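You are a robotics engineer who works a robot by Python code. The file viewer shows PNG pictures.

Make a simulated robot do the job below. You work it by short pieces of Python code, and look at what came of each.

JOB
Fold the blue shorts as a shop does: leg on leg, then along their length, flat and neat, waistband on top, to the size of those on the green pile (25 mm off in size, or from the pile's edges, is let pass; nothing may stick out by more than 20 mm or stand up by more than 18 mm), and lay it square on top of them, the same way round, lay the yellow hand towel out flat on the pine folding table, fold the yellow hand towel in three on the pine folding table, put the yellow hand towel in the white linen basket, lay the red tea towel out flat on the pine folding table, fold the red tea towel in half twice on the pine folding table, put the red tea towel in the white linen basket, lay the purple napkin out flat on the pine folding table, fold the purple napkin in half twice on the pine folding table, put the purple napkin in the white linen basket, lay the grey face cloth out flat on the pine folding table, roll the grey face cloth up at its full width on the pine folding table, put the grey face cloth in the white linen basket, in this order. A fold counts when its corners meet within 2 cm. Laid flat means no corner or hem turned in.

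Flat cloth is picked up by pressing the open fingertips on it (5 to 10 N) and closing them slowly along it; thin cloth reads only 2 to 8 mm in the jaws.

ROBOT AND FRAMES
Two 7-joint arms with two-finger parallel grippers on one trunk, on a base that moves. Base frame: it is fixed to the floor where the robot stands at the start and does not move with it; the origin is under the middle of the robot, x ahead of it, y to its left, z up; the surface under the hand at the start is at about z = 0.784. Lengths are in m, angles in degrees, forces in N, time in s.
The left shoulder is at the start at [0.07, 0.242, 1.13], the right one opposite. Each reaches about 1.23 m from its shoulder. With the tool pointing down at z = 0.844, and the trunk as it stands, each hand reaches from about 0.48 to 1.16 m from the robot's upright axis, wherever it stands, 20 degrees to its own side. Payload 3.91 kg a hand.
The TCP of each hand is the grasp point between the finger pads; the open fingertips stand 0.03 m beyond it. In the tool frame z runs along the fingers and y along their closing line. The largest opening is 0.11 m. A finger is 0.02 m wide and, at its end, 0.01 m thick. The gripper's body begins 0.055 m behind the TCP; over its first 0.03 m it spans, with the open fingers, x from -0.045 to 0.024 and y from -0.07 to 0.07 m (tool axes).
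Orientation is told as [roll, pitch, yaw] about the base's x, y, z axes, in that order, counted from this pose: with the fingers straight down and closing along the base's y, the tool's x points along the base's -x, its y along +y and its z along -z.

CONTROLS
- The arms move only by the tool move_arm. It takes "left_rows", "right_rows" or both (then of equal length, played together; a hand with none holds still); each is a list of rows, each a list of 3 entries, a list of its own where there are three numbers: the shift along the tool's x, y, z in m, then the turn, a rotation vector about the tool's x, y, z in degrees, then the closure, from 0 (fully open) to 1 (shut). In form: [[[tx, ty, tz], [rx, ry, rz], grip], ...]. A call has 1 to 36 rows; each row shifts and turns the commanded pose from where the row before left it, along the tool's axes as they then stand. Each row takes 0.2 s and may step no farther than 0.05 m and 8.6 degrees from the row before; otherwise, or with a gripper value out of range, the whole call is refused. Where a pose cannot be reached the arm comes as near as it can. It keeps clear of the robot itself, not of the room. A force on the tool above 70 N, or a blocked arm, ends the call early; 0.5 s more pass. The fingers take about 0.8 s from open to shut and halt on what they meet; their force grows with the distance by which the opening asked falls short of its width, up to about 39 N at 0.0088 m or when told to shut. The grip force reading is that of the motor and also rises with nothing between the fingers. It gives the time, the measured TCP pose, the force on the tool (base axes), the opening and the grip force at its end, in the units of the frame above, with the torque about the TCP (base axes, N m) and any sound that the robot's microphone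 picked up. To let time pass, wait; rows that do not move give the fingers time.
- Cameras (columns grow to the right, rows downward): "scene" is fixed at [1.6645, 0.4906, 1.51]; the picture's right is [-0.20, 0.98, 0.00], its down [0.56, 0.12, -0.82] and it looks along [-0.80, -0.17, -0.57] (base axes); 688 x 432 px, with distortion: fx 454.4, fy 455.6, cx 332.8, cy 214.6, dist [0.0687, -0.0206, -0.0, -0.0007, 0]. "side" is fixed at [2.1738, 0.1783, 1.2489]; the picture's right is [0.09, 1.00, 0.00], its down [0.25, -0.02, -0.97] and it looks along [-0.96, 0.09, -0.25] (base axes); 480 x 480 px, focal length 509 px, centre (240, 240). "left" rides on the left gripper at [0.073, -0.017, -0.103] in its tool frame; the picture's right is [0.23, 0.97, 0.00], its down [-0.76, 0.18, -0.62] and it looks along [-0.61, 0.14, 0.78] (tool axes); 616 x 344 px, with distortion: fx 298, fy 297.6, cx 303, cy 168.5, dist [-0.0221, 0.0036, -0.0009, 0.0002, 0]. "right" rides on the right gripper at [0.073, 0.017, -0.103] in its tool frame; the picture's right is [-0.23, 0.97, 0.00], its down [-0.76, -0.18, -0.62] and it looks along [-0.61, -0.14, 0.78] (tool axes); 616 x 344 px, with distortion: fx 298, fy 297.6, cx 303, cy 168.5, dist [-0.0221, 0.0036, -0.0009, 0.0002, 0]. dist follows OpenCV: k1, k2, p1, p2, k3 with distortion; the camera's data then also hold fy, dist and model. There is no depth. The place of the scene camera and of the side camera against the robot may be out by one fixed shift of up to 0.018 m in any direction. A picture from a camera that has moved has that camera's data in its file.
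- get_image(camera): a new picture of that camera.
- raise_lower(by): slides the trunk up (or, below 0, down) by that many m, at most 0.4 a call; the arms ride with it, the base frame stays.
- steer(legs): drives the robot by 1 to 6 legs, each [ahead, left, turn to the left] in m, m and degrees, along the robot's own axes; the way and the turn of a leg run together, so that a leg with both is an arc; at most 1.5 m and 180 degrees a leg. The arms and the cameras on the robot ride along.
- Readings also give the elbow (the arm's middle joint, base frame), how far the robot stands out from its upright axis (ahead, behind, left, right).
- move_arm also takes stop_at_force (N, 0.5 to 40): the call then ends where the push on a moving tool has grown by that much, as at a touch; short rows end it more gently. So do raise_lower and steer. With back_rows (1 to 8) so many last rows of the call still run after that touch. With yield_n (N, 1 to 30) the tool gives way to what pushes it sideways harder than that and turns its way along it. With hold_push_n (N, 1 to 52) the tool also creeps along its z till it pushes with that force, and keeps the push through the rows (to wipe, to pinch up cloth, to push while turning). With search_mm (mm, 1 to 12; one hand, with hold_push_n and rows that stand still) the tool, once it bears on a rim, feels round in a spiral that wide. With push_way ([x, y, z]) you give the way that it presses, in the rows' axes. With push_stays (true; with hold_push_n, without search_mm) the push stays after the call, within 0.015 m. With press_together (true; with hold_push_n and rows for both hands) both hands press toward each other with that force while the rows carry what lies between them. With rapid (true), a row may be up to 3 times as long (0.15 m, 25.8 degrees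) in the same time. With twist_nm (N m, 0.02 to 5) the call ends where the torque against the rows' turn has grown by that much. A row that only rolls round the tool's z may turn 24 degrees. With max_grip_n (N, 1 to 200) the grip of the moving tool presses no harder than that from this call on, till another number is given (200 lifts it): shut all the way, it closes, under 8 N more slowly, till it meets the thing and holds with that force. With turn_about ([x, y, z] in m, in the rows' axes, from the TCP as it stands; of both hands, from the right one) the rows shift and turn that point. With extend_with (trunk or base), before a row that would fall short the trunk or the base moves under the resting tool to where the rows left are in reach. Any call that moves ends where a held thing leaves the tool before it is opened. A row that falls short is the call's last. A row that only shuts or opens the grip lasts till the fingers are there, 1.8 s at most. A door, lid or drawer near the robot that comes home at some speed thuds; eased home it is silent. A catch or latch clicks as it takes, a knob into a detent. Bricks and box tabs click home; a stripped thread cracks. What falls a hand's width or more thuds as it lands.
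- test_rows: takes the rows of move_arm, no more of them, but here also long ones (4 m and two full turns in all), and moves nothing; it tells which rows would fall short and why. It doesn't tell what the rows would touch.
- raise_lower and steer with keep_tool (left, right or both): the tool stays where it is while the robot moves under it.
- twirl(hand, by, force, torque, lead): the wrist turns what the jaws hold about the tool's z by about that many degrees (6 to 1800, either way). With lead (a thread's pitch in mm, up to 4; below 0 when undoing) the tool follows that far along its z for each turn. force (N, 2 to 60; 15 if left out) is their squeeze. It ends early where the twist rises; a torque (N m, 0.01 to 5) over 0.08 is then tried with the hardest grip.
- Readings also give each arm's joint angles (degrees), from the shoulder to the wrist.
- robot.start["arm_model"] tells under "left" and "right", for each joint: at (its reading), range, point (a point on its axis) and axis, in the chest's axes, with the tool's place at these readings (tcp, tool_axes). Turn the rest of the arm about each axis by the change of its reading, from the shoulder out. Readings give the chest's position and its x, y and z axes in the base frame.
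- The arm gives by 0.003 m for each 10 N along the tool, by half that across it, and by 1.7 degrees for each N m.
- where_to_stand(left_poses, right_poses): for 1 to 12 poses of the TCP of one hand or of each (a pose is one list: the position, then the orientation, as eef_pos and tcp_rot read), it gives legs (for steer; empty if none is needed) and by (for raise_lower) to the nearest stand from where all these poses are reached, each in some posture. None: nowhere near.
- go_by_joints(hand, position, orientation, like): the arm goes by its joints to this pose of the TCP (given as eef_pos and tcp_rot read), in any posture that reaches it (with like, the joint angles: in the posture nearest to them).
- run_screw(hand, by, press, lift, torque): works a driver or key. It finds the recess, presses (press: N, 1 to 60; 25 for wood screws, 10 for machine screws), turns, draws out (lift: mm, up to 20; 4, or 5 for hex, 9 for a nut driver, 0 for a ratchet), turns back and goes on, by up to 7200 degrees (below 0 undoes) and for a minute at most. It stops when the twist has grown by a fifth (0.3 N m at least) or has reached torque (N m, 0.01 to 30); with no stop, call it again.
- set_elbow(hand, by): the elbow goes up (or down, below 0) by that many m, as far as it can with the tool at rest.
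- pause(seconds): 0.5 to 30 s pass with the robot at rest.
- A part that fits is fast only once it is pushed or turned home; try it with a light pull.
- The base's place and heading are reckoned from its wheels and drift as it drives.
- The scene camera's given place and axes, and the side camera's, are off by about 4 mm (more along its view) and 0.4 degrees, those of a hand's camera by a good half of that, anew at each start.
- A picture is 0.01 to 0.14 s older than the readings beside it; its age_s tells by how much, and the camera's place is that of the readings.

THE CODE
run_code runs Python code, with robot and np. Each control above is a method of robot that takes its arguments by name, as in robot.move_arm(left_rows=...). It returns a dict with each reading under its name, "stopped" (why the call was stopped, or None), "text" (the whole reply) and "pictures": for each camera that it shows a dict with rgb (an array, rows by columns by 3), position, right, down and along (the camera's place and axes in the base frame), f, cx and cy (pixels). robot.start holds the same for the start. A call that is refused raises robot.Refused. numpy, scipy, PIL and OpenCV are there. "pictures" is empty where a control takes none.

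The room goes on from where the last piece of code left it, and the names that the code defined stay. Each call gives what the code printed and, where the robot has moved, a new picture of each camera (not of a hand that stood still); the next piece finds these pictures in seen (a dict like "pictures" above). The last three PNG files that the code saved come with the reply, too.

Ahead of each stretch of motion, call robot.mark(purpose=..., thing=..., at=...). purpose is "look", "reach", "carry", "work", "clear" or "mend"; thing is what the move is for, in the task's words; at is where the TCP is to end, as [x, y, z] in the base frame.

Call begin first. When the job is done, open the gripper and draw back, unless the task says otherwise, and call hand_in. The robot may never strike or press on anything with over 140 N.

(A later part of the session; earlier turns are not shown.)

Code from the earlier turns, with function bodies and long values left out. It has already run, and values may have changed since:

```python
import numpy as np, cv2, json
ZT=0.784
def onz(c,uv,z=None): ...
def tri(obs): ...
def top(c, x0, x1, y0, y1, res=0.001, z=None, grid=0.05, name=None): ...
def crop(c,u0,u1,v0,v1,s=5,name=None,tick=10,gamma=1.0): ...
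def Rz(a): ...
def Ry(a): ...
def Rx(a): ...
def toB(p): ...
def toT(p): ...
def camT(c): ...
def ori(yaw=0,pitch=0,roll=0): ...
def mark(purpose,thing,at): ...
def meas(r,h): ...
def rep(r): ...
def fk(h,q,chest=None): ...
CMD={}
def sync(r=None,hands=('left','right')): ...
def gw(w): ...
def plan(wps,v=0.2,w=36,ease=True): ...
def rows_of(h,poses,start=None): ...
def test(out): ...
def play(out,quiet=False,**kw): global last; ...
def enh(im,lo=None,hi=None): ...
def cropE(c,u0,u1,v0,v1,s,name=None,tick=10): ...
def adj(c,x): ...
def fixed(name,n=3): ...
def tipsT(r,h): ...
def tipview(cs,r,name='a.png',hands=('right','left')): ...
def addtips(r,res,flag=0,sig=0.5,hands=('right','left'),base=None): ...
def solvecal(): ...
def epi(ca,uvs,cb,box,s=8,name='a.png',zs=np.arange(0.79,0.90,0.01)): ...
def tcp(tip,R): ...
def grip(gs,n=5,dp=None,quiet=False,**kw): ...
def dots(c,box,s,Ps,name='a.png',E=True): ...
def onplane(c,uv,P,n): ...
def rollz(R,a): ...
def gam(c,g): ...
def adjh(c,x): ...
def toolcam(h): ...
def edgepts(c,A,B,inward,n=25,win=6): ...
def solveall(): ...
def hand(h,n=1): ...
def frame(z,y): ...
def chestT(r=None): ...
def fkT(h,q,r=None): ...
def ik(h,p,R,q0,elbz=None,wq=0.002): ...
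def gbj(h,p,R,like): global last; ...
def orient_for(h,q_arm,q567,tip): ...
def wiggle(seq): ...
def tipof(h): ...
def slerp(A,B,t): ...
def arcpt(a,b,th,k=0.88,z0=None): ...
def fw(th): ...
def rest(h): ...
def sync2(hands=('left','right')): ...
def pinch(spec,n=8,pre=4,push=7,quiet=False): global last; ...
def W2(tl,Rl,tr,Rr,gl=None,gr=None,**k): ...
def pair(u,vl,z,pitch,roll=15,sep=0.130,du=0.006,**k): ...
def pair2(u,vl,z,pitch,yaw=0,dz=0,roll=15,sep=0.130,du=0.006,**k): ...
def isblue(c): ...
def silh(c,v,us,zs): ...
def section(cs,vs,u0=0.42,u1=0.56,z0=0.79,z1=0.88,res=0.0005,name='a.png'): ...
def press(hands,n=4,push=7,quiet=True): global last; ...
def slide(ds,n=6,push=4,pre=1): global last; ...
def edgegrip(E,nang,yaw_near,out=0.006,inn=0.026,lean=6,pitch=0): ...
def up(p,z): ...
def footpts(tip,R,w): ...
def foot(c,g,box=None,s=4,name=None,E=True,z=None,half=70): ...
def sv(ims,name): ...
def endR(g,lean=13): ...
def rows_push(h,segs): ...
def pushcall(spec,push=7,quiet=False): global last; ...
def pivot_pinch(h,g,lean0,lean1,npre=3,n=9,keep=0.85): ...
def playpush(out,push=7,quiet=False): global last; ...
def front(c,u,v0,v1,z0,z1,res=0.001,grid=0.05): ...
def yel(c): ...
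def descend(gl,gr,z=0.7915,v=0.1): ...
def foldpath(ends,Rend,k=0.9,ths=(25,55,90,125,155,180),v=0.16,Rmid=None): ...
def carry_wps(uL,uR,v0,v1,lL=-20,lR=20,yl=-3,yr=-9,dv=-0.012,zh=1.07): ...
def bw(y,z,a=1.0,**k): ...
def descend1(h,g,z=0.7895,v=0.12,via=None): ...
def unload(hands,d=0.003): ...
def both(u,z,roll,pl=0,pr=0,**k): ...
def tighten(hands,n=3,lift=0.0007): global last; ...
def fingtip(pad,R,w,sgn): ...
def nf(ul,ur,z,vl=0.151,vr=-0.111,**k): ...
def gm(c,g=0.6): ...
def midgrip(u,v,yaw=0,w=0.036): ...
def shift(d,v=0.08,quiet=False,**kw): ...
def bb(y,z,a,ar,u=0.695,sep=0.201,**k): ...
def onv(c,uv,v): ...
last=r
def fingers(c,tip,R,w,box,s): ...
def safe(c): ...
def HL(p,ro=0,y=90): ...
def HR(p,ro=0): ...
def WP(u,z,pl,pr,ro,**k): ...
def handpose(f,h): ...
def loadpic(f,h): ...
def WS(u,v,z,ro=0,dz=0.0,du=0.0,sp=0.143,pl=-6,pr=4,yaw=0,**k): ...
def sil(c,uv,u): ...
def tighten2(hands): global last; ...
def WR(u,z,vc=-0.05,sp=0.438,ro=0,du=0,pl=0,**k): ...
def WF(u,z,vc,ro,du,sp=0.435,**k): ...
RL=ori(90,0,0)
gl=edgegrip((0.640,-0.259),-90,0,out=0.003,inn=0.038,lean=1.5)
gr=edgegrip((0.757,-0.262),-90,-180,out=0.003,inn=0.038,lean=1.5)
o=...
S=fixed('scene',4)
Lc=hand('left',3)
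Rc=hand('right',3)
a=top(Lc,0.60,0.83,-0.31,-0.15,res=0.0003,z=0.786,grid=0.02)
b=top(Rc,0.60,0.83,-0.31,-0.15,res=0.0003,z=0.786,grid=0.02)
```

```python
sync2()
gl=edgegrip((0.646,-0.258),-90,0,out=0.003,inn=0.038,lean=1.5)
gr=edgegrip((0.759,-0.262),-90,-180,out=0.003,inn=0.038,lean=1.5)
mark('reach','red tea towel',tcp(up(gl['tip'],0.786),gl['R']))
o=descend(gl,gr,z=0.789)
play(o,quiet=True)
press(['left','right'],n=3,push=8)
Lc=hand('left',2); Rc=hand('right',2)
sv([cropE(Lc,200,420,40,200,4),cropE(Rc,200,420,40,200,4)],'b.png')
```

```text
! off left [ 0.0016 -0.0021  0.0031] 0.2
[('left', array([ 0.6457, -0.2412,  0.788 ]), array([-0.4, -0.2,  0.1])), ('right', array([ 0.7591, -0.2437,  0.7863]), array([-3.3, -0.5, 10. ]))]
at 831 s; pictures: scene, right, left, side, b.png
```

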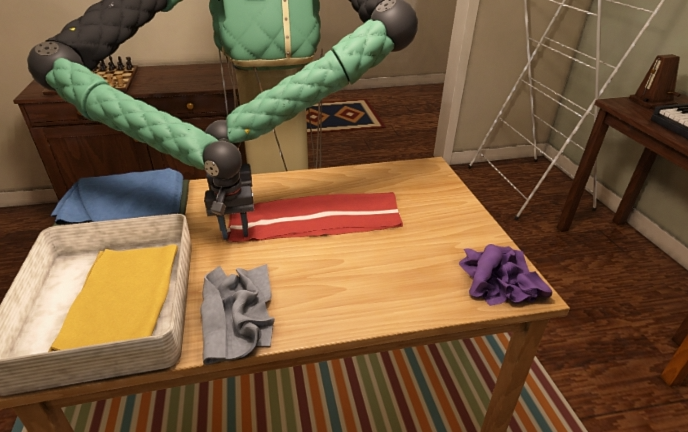

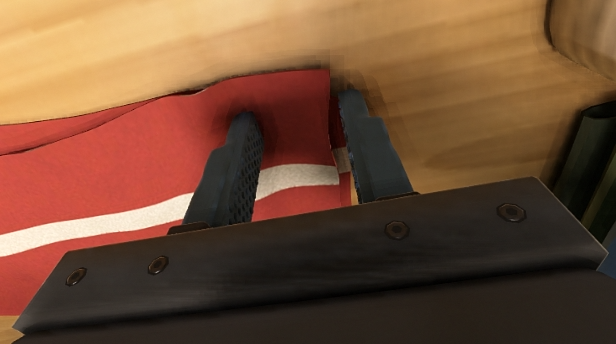

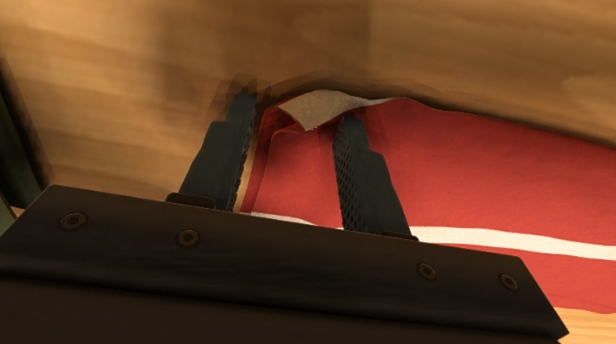

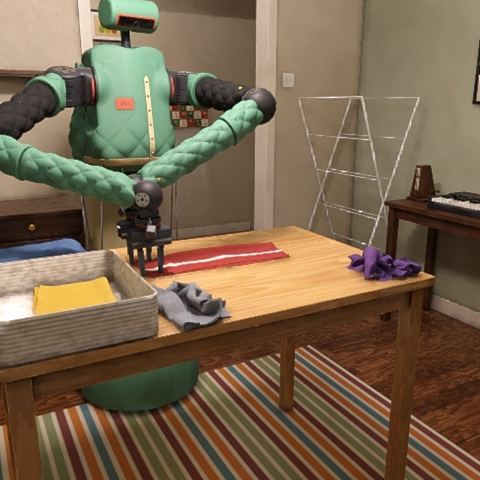

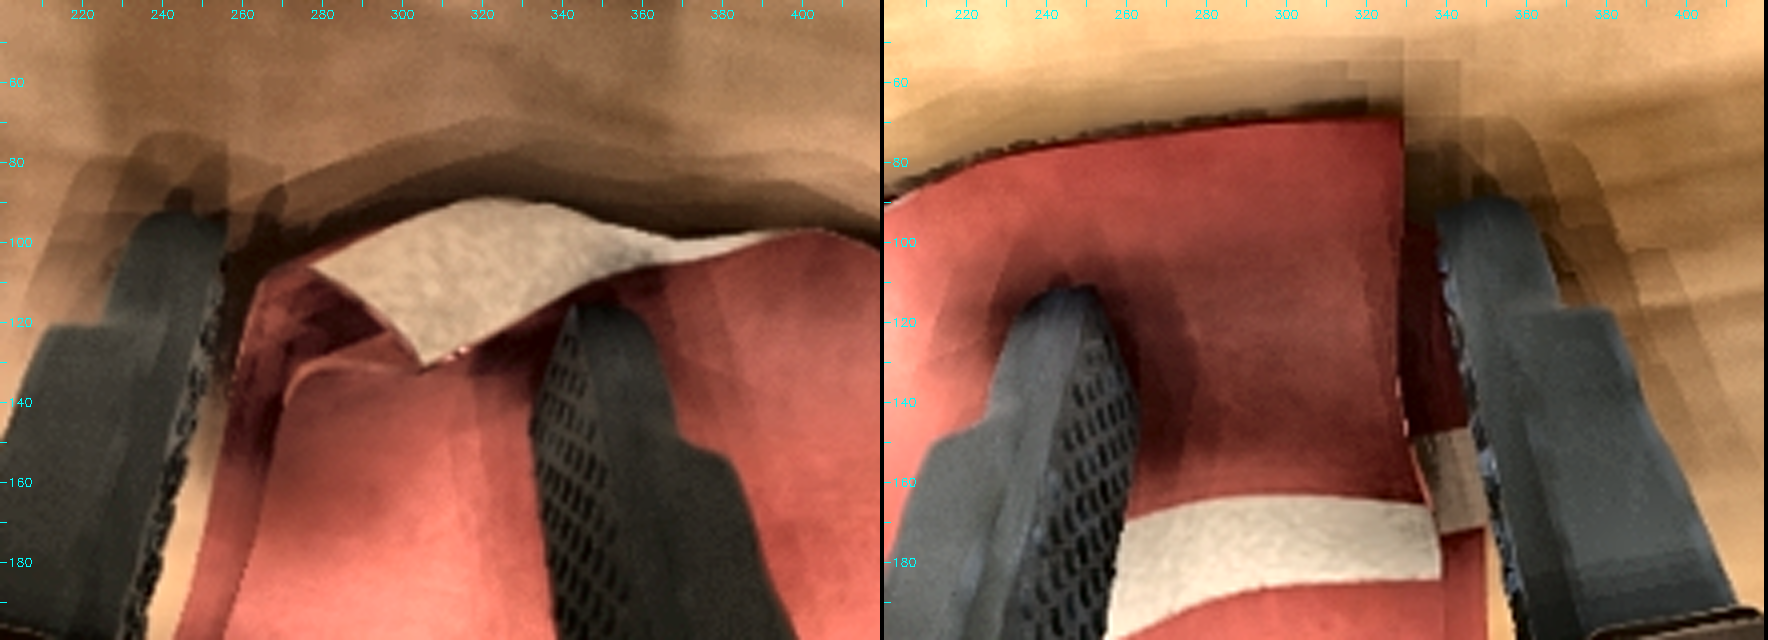

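```python
press(['left'],n=3,push=8)
mark('work','red tea towel',tcp(up(gl['tip'],0.786),gl['R']))
pl=pivot_pinch('left',gl,1.5,1.5,npre=1,n=10,keep=0.85); pr=pivot_pinch('right',gr,1.5,1.5,npre=1,n=10,keep=0.85)
r=playpush({'left':pl,'right':pr},push=8)
Lc=hand('left',2); Rc=hand('right',2)
sv([cropE(Lc,200,420,40,200,4),cropE(Rc,200,420,40,200,4)],'b.png')
```

```text
[('left', array([ 0.6464, -0.2422,  0.7849]), array([-0.7,  0.6,  9. ]))]
t 834.2 stopped: None
L [ 0.6475 -0.226   0.816 ] ypr [-0.2 -0.3  1.2] F [ 0.1 -2.   7.7] w 0.0025 g 38.8 q [84, 8, -117, 92, 82, -64, 87] elb [0.59 0.21 1.23]
R [ 0.7598 -0.2279  0.816 ] ypr [-179.9    0.    -1.5] F [-1.5 -1.1  8.1] w 0.0032 g 5.7 q [68, 37, -92, 92, -108, 75, 57] elb [ 0.47 -0.61  1.14]
chest [-0.023 -0.081  1.307]
  > left joints allow a turn about the tool's z of: [260.0, -130.0]
  > right joints allow a turn about the tool's z of: [120.0, -170.0]
  > stops so far: 2
left tip [ 0.6476 -0.2254  0.786 ]
right tip [ 0.7598 -0.2271  0.786 ]
at 834 s; pictures: scene, right, left, side, b.png
```

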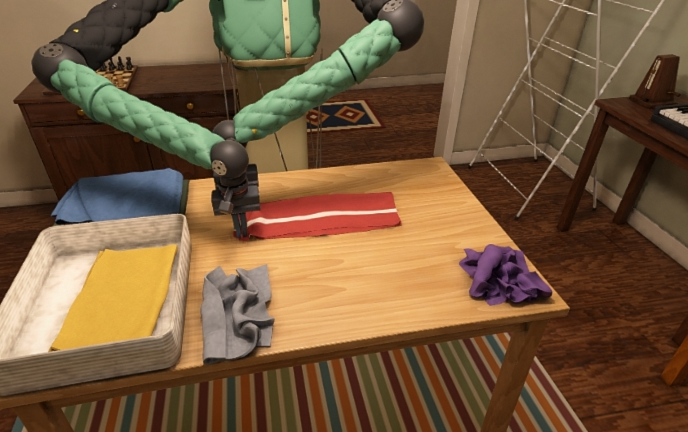

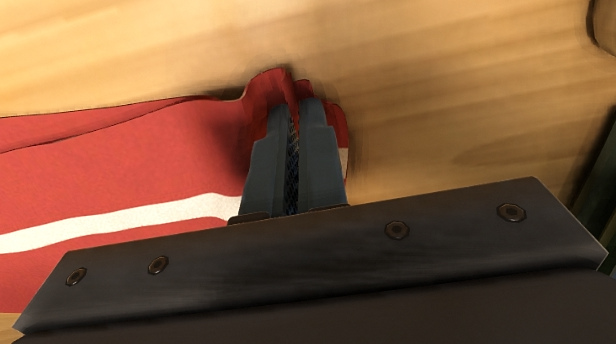

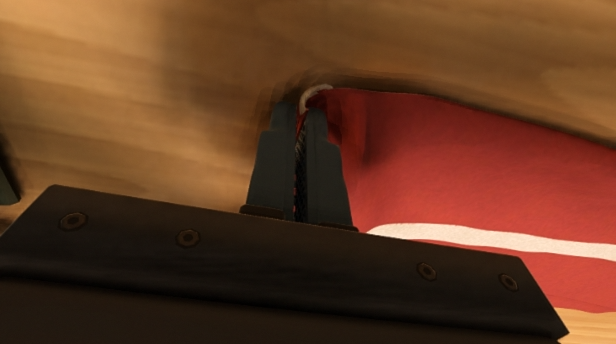

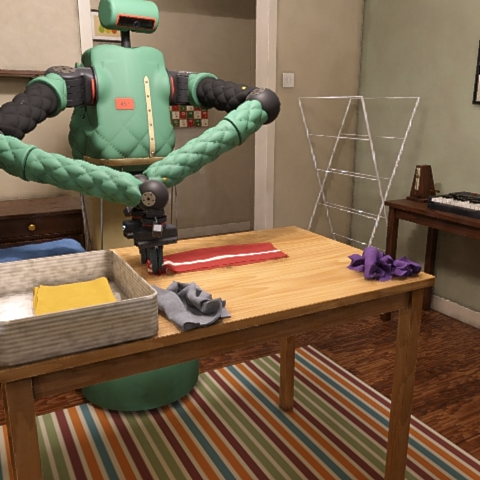

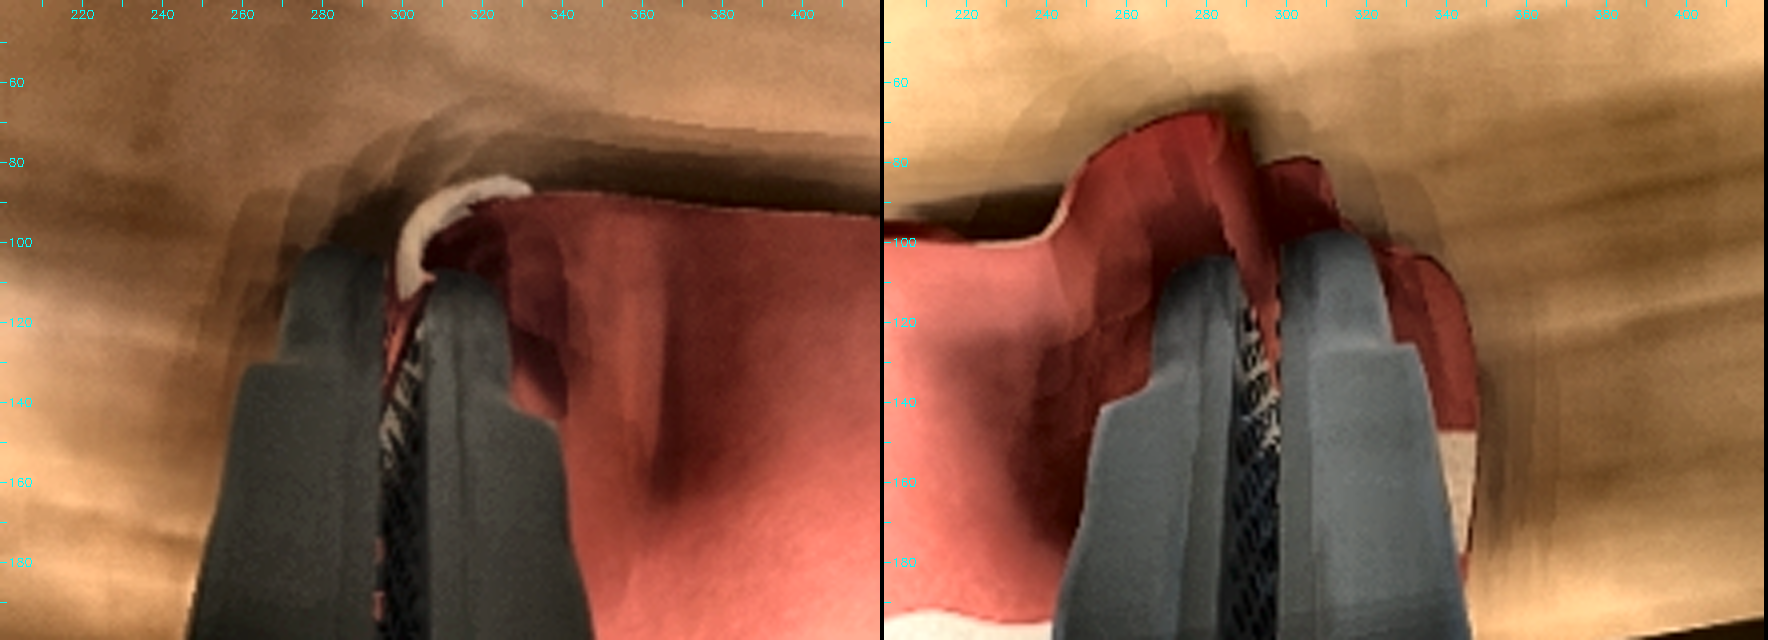

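```python
S=fixed('scene',5); Sd=fixed('side',5)
print(onz(Rc,np.array([[347,140],[347,148],[345,175],[340,105],[312,80],[296,79],[282,68]]),0.785).round(4))
sv([cropE(S,370,425,180,235,10),cropE(S,215,290,195,255,9),cropE(Sd,130,190,235,290,9)],'c.png')
sv([crop(Rc,230,370,50,200,7)],'b.png')
print(onz(S,np.array([[400,224],[394,193]]),0.785))
```

```text
[[ 0.7407 -0.249   0.785 ]
 [ 0.7355 -0.2483  0.785 ]
 [ 0.7165 -0.2446  0.785 ]
 [ 0.762  -0.2484  0.785 ]
 [ 0.7775 -0.2375  0.785 ]
 [ 0.7796 -0.2303  0.785 ]
 [ 0.7861 -0.2253  0.785 ]]
[[0.78428938 0.19102456 0.785     ]
 [0.63186004 0.21974428 0.785     ]]
at 834 s; pictures: c.png, b.png
```

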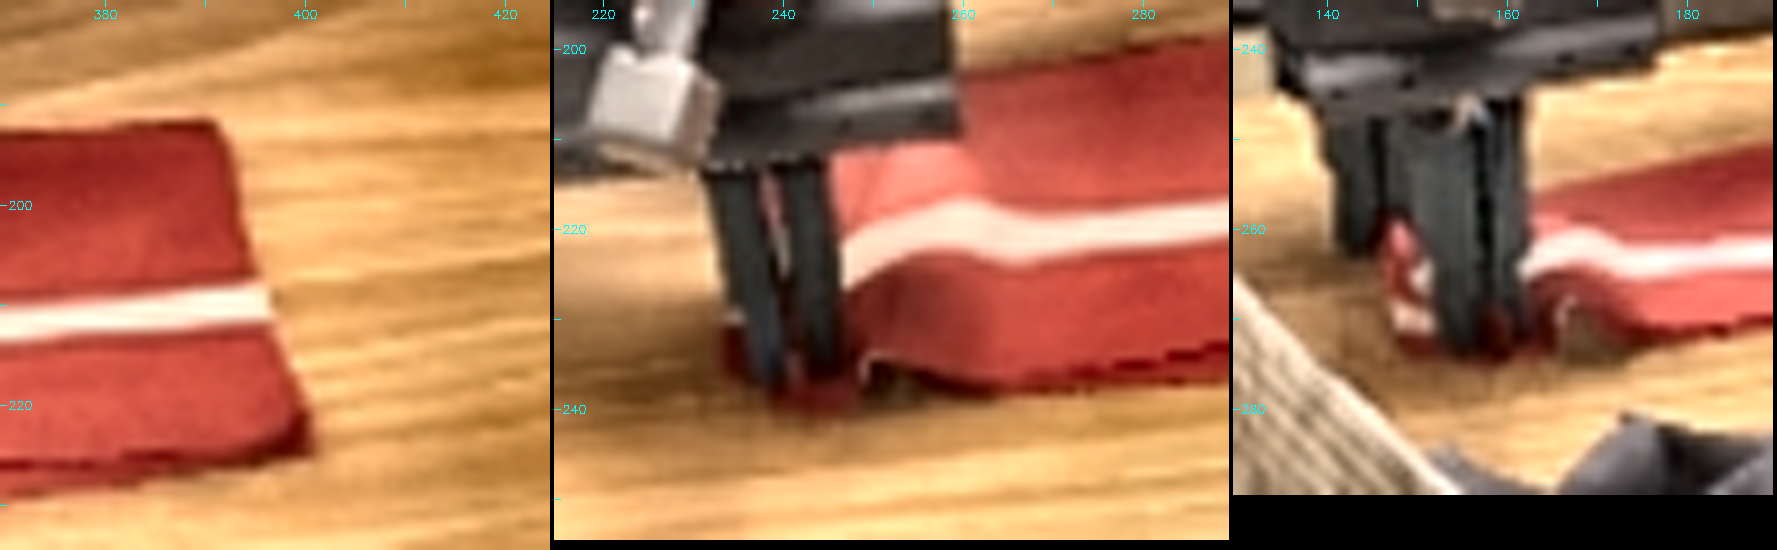

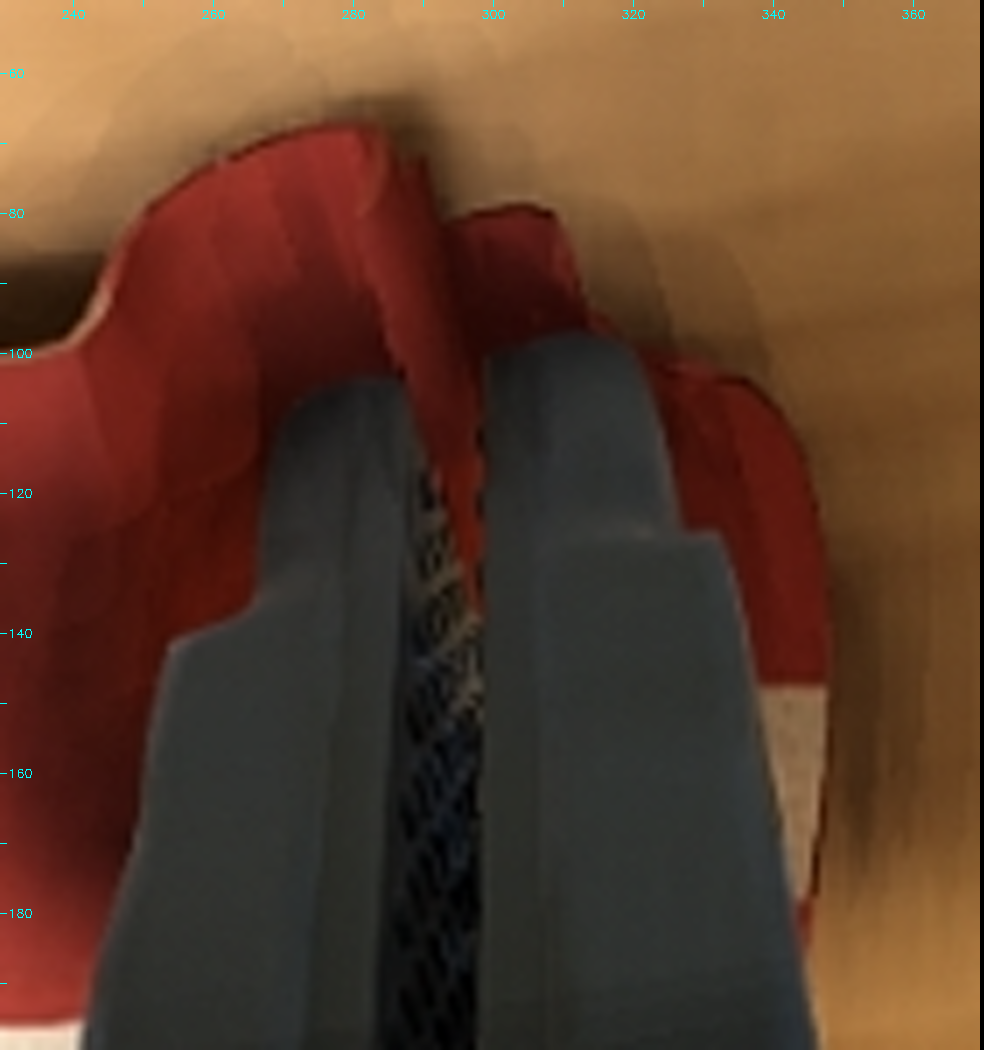

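```python
tighten2(['right'])
sync2()
tl,tr=tipof('left'),tipof('right')
mark('work','red tea towel',tcp([tl[0],0.19,0.80],gl['R']))
o=plan([W2(tl+[0,0.004,0.032],CMD['left'][1],tr+[0,0.004,0.032],CMD['right'][1],1.0,1.0)],v=0.06)
play(o)
S=fixed('scene',5); Sd=fixed('side',5); Lc=hand('left',2); Rc=hand('right',2)
sv([cropE(S,215,290,185,255,9),cropE(Sd,130,190,225,290,9)],'c.png')
sv([cropE(Lc,200,420,40,200,4),cropE(Rc,200,420,40,200,4)],'b.png')
```

```text
right 0.0032 6.0
t 836.6 stopped: None
L [ 0.6473 -0.2207  0.8447] ypr [-0.1 -0.2  1.4] F [ 0.8 -0.5 -0.4] w 0.0025 g 38.5 q [86, 9, -116, 94, 84, -65, 87] elb [0.59 0.22 1.26]
R [ 0.7594 -0.2229  0.8449] ypr [-1.799e+02 -1.000e-01 -1.500e+00] F [0.1 0.1 0.4] w 0.0026 g 6.1 q [69, 38, -91, 94, -107, 77, 58] elb [ 0.48 -0.62  1.15]
chest [-0.021 -0.08   1.309]
  > left joints allow a turn about the tool's z of: [260.0, -80.0]
  > right joints allow a turn about the tool's z of: [120.0, -170.0]
  > stops so far: 2
  ! off left [ 0.0013  0.0016 -0.0028] 0.2
  ! off right [-0.001   0.0008 -0.0034] 0.2
at 837 s; pictures: scene, right, left, side, c.png, b.png
```

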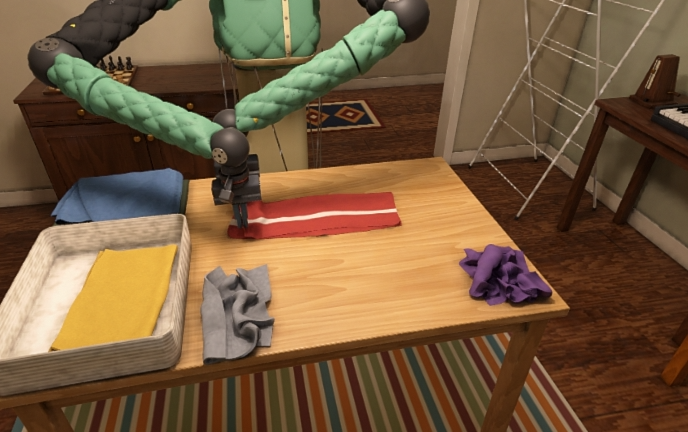

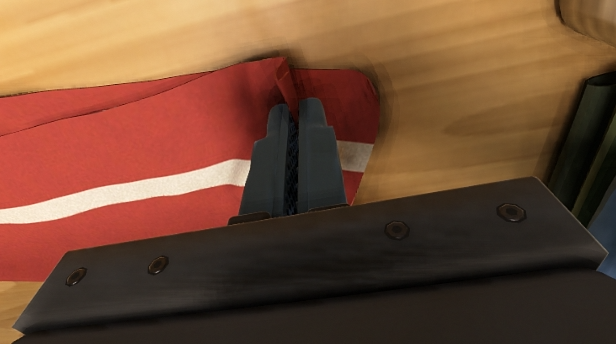

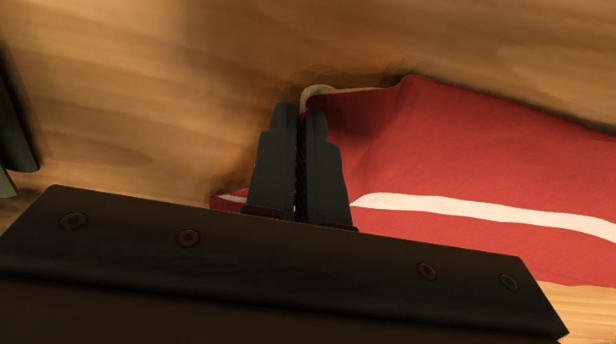

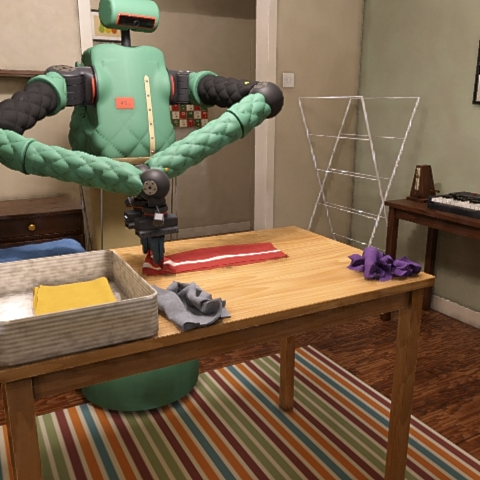

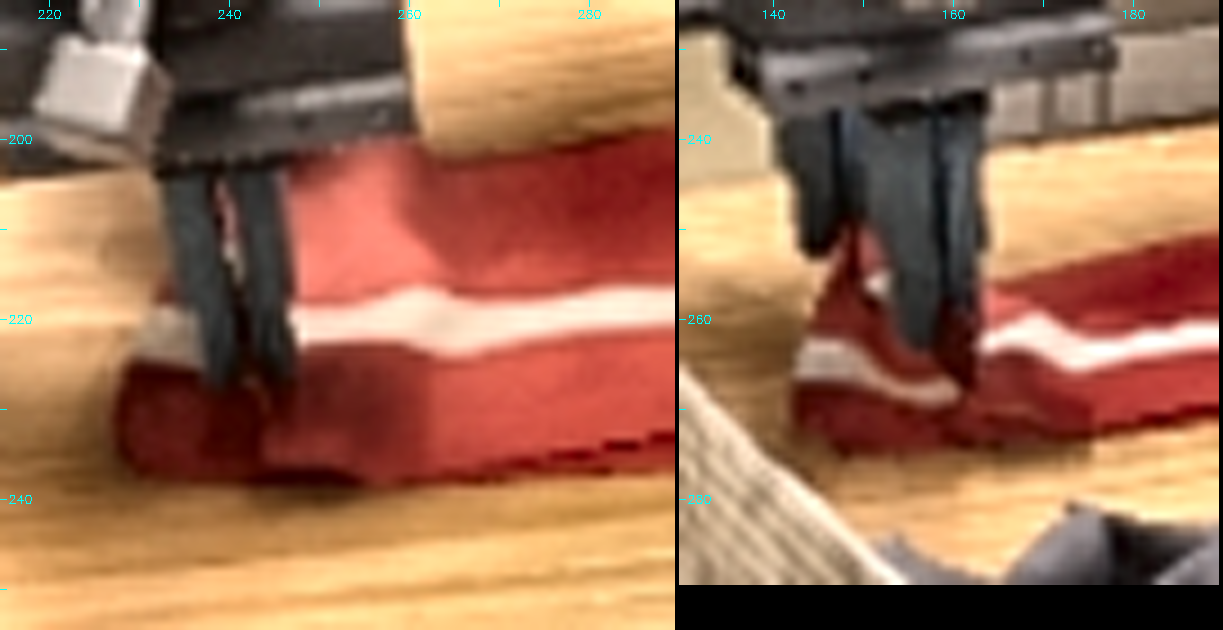

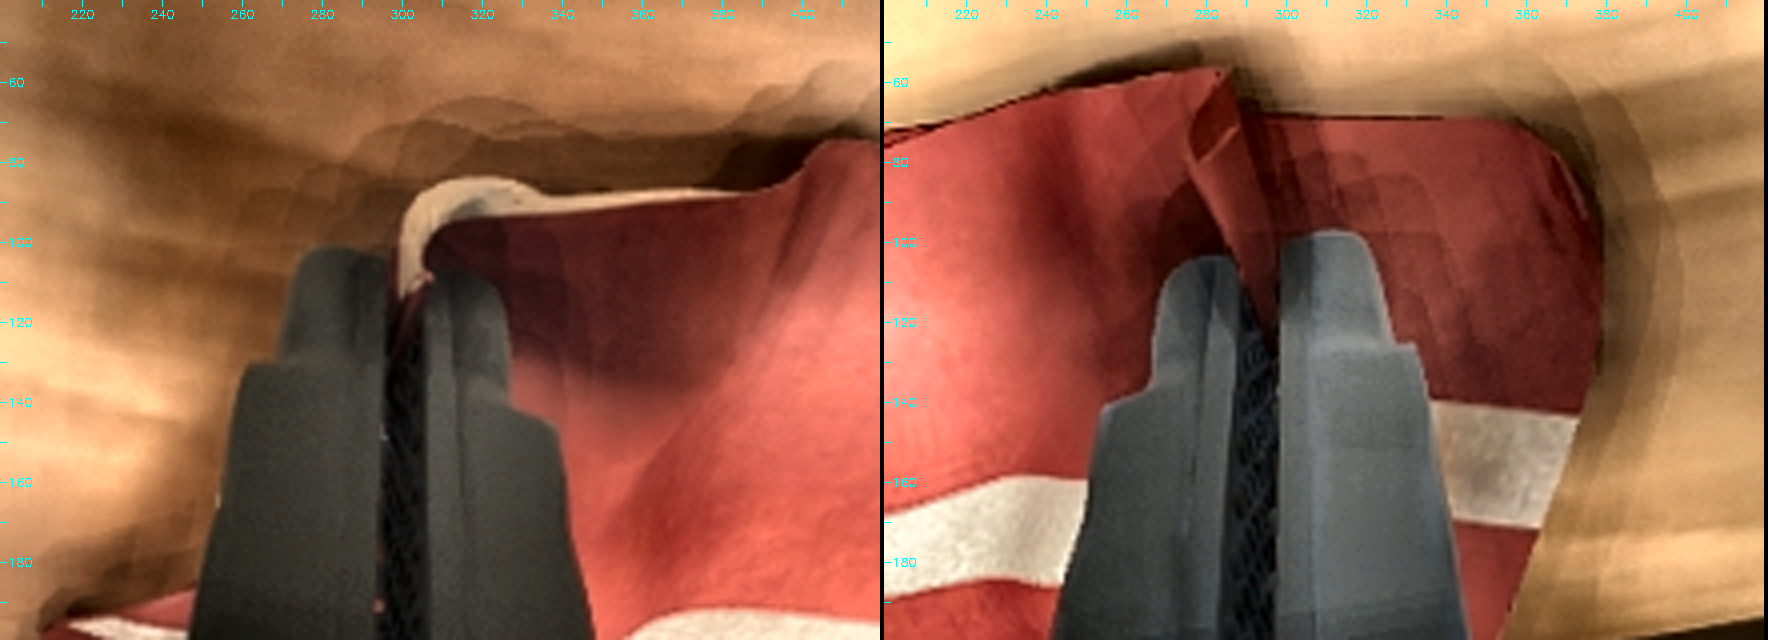

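```python
print(tri([(Rc,(373,143)),(Sd,(142.5,266.5)),(S,(229,225))]))
print(tri([(Rc,(363,171)),(Sd,(143,263)),(S,(231,219.5))]))
print(tri([(Rc,(379,100)),(Sd,(142.5,272)),(S,(228,234))]))
print(onz(Rc,np.array([[373,143],[363,171],[379,100],[358,70],[330,68]]),0.786).round(4))
print(last['text'])
```

```text
(array([ 0.72311298, -0.25793867,  0.79701117]), [[-1.9, -0.8], [-0.1, 0.2], [-0.3, -0.4]])
(array([ 0.70625204, -0.25100197,  0.80184324]), [[0.5, -1.0], [-0.0, 0.1], [0.2, -0.3]])
(array([ 0.74572419, -0.26383354,  0.78690808]), [[-3.7, -0.7], [0.4, 0.6], [-1.2, -0.9]])
[[ 0.7144 -0.2602  0.786 ]
 [ 0.692  -0.2514  0.786 ]
 [ 0.7444 -0.266   0.786 ]
 [ 0.765  -0.256   0.786 ]
 [ 0.7694 -0.2411  0.786 ]]
time: 836.6
left_eef_pos: [0.683, 0.0355, 0.8447]
left_tcp_rot: [1.4, -0.2, 21.7]
left_ft_force: [0.9, -0.2, -0.4]
left_ft_torque: [-0.01, 0.01, 0.0]
left_grip_width: 0.0025
left_grasp_force: 38.5
left_joint angles: [86.0, 9.2, -115.9, 93.9, 83.6, -65.2, 86.9]
left_elbow: [0.4647, 0.4243, 1.2556]
right_eef_pos: [0.7879, 0.0751, 0.8449]
right_tcp_rot: [-1.5, -0.1, -158.1]
right_ft_force: [0.1, 0.1, 0.4]
right_ft_torque: [0.0, -0.03, -0.01]
right_grip_width: 0.0026
right_grasp_force: 6.1
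right_joint angles: [69.1, 37.7, -90.7, 93.6, -106.6, 76.8, 57.7]
right_elbow: [0.6728, -0.3973, 1.1471]
left joints allow a turn about the tool's z of: [260.0, -80.0]
right joints allow a turn about the tool's z of: [120.0, -170.0]
trunk travel left (down, up): [-0.752, 0.188]
robot x, y, heading: [0.0153, -0.0783, 22.0]
stands out: [0.875, 0.271, 0.377, 0.628]
chest position: [0.0103, -0.0822, 1.3094]
chest axes: [[0.9275, 0.3738, 0.0039], [-0.3738, 0.9275, 0.0015], [-0.003, -0.0029, 1.0]]
stops so far: 2
at 837 s; pictures: none, as the robot has not moved
```

```python
sync2()
gr=edgegrip((0.741,-0.262),-90,-180,out=0.007,inn=0.038,lean=2.5)
mark('mend','red tea towel',tcp(up(gr['tip'],0.786),gr['R']))
tl,tr=tipof('left'),tipof('right'); RLp=ori(0,-12,1.5)
o=plan([W2(tl,ori(0,-6,1.5),[tr[0],-0.232,0.806],CMD['right'][1],1.0,1.0,n=2),
        W2(tl+[0,-0.003,0],RLp,[0.757,-0.246,0.812],gr['R'],1.0,gw(gr['w']),n=4),
        W2(tl+[0,-0.003,0],RLp,up(gr['tip'],0.815),gr['R'],1.0,None,n=2)],v=0.06)
print(test(o)[:200])
play(o)
S=fixed('scene',4); Sd=fixed('side',4); Rc=hand('right',2)
sv([cropE(S,215,290,185,255,9),cropE(Sd,130,190,225,290,9)],'c.png')
b=top(Rc,0.66,0.81,-0.30,-0.17,res=0.00025,z=0.79,grid=0.02)
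sv([cropE(Rc,200,420,30,200,4),enh(b)],'b.png')
```

```text
every row is in reach
t 838.8 stopped: None
L [ 0.6407 -0.2233  0.8431] ypr [  0.1 -11.6   1.1] F [0.4 0.3 0.7] w 0.0025 g 39.0 q [88, 8, -119, 99, 70, -64, 99] elb [0.59 0.21 1.27]
R [ 0.7405 -0.25    0.8446] ypr [-179.9    0.3   -2.8] F [-0.4  0.1 -0.1] w 0.0444 g 0.0 q [68, 41, -90, 97, -107, 76, 57] elb [ 0.46 -0.65  1.15]
chest [-0.021 -0.082  1.308]
  > left joints allow a turn about the tool's z of: [190.0, -130.0]
  > right joints allow a turn about the tool's z of: [120.0, -230.0]
  > stops so far: 2
at 839 s; pictures: scene, right, left, side, c.png, b.png
```

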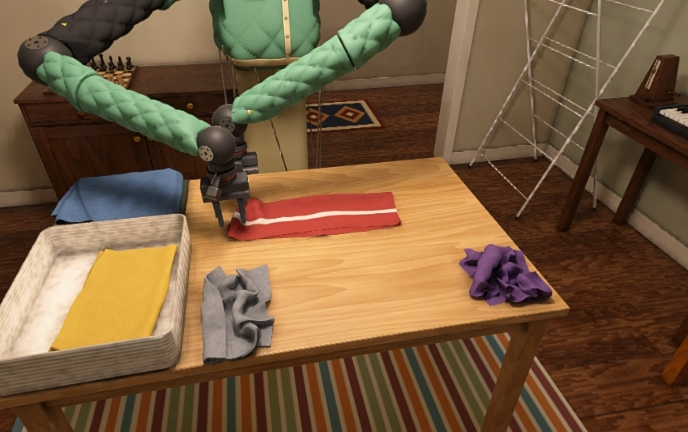

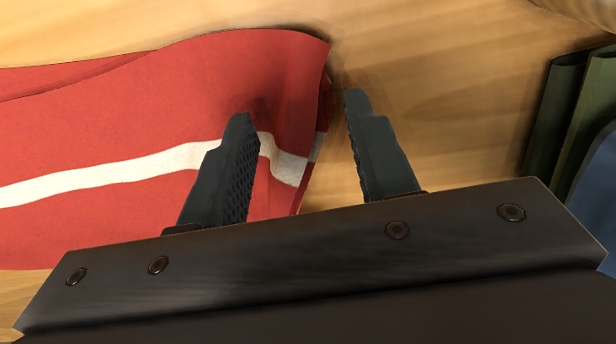

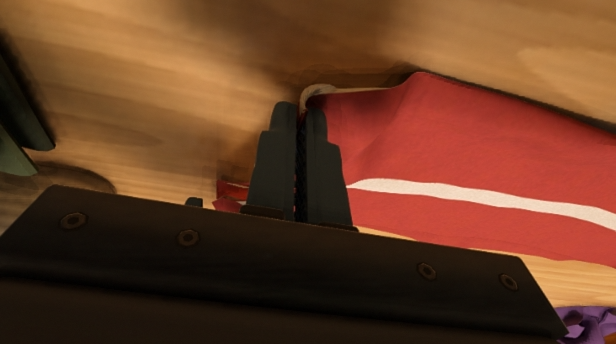

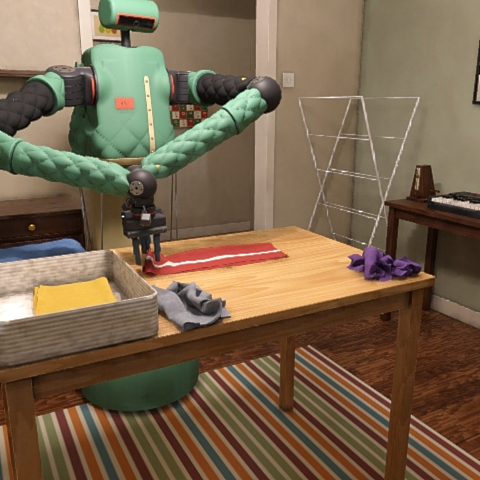

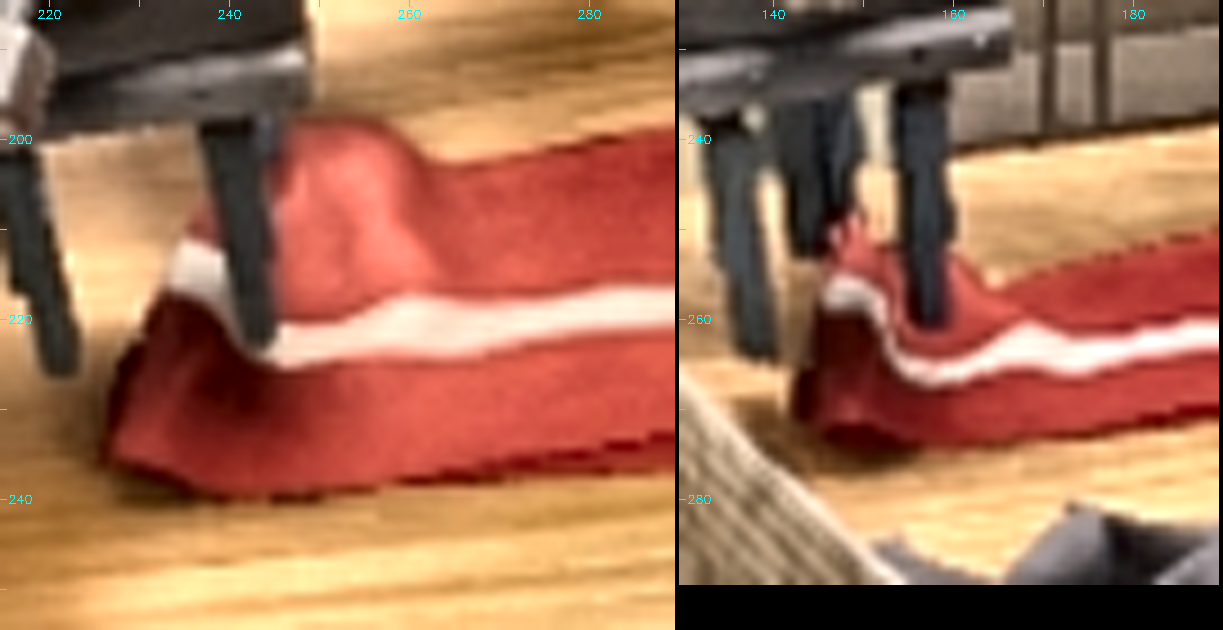

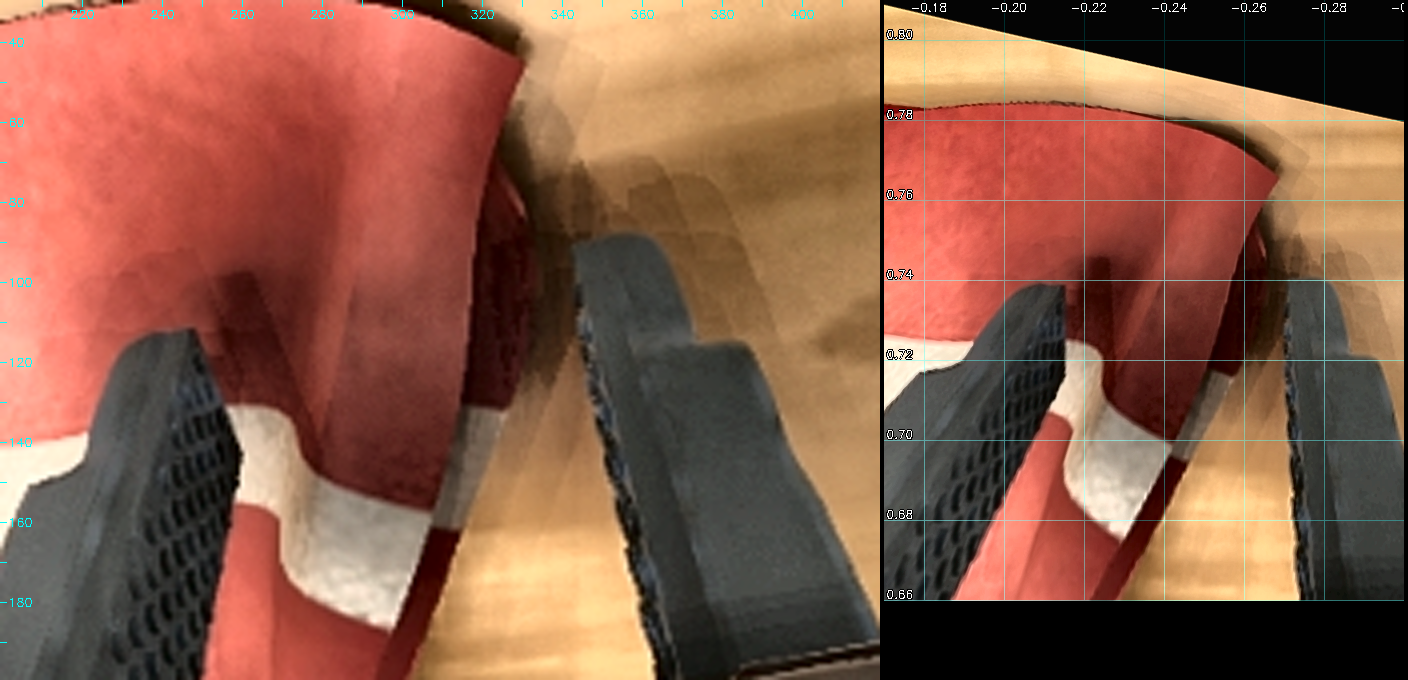

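```python
gr=edgegrip((0.740,-0.264),-90,-180,out=0.006,inn=0.040,lean=3)
o=plan([{'right':(tcp(up(gr['tip'],0.7895),gr['R']),gr['R'],None),'v':0.05}])
play(o,quiet=True)
press(['right'],n=3,push=8)
print('tq',toT(last['right_ft_torque']).round(3))
Rc=hand('right',2); a=cropE(Rc,200,420,30,200,4)
pr=pivot_pinch('right',gr,3,5.5,npre=1,n=10,keep=0.85)
r=playpush({'right':pr},push=8)
print('tq',toT(last['right_ft_torque']).round(3))
Rc=hand('right',2)
sv([a,cropE(Rc,200,420,30,200,4)],'b.png')
```

```text
[('right', array([ 0.7395, -0.2457,  0.7858]), array([ 1.2, -2. ,  9.6]))]
tq [-0.353  0.033 -0.02 ]
t 843.6 stopped: None
L [ 0.6409 -0.2231  0.8434] ypr [  0.1 -11.6   1.1] F [-0.2  0.5  0. ] w 0.0025 g 39.0 q [88, 8, -119, 99, 70, -64, 99] elb [0.59 0.21 1.27]
R [ 0.7401 -0.2297  0.8157] ypr [179.8  -0.4  -5.5] F [-0.2 -1.1  8.7] w 0.0058 g 7.4 q [66, 40, -90, 95, -107, 72, 57] elb [ 0.46 -0.64  1.13]
chest [-0.022 -0.082  1.308]
  > right joints allow a turn about the tool's z of: [120.0, -230.0]
  > stops so far: 2
right tip [ 0.7399 -0.2268  0.7858]
tq [ 0.013 -0.048  0.02 ]
at 844 s; pictures: scene, right, side, b.png
```

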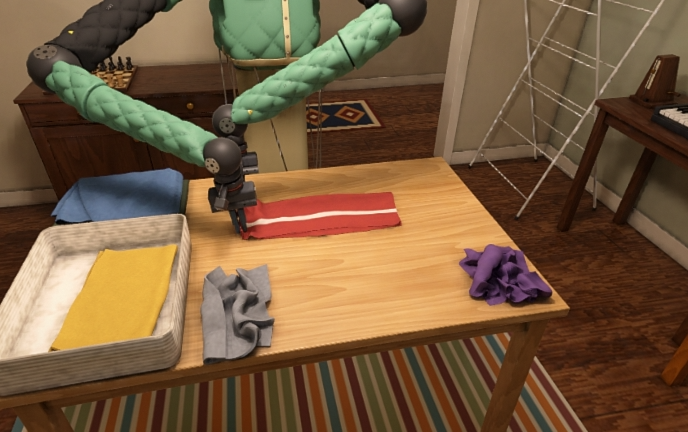

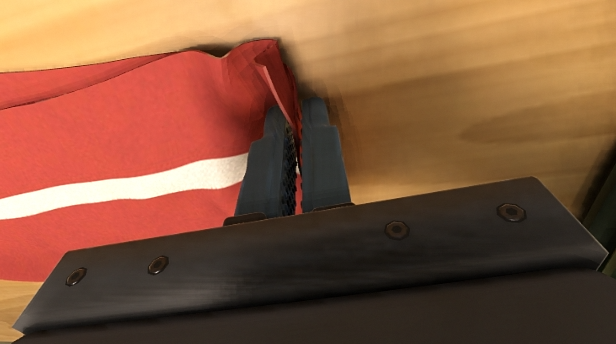

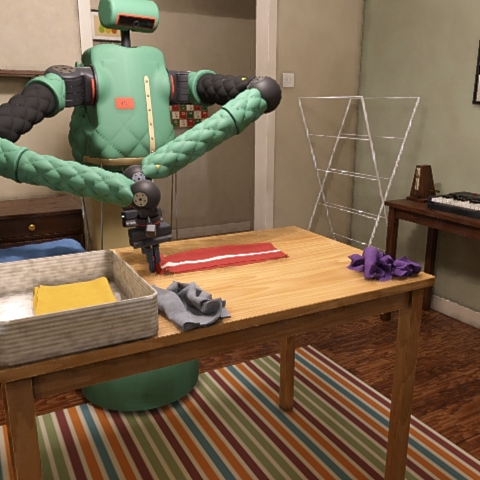

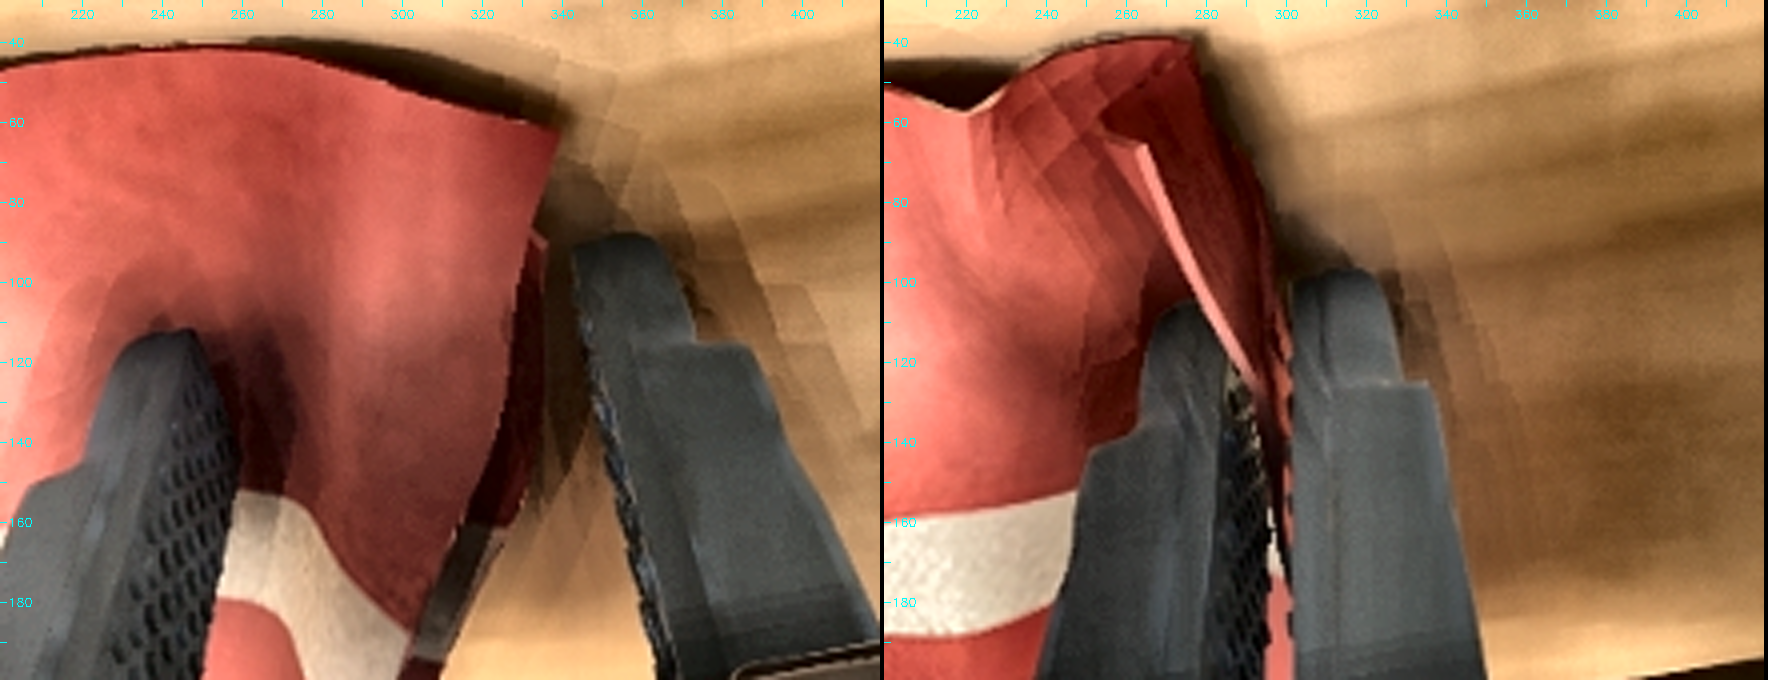

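```python
tighten2(['right'])
if last['right_grasp_force']<20: tighten2(['right'])
sync2()
S=fixed('scene',5)
top(S,0.56,0.86,-0.30,0.28,res=0.0005,z=0.786,grid=0.02,name='a.png')
tl,tr=tipof('left'),tipof('right'); print(tl,tr)
def flipwps(ths,eL,eR,k=0.85,tilt=40):
    A={'left':np.array([0.647,-0.222,ZT+0.003]),'right':np.array([0.740,-0.227,ZT+0.003])}; w=[]
    for th in ths:
        s=np.clip((th-50)/120,0,1); 
        pL=arcpt(A['left'].copy(),np.array(eL,float),th,k); pR=arcpt(A['right'].copy(),np.array(eR,float),th,k)
        w.append(W2(pL,ori(0,-6,-tilt*s),pR,ori(-180,-6,tilt*s),1.0,1.0))
    return w
eL=[0.645,0.186,0.80]; eR=[0.742,0.168,0.80]
o=plan(flipwps((25,55,90,125,155,180),eL,eR),v=0.15)
print(test(o)[:600])
```

```text
right 0.0058 7.6
right 0.0058 7.7
[ 0.64631819 -0.2224328   0.81406825] [ 0.73999048 -0.22784971  0.78537566]
every row is in reach
at 845 s; pictures: scene, side, a.png
```

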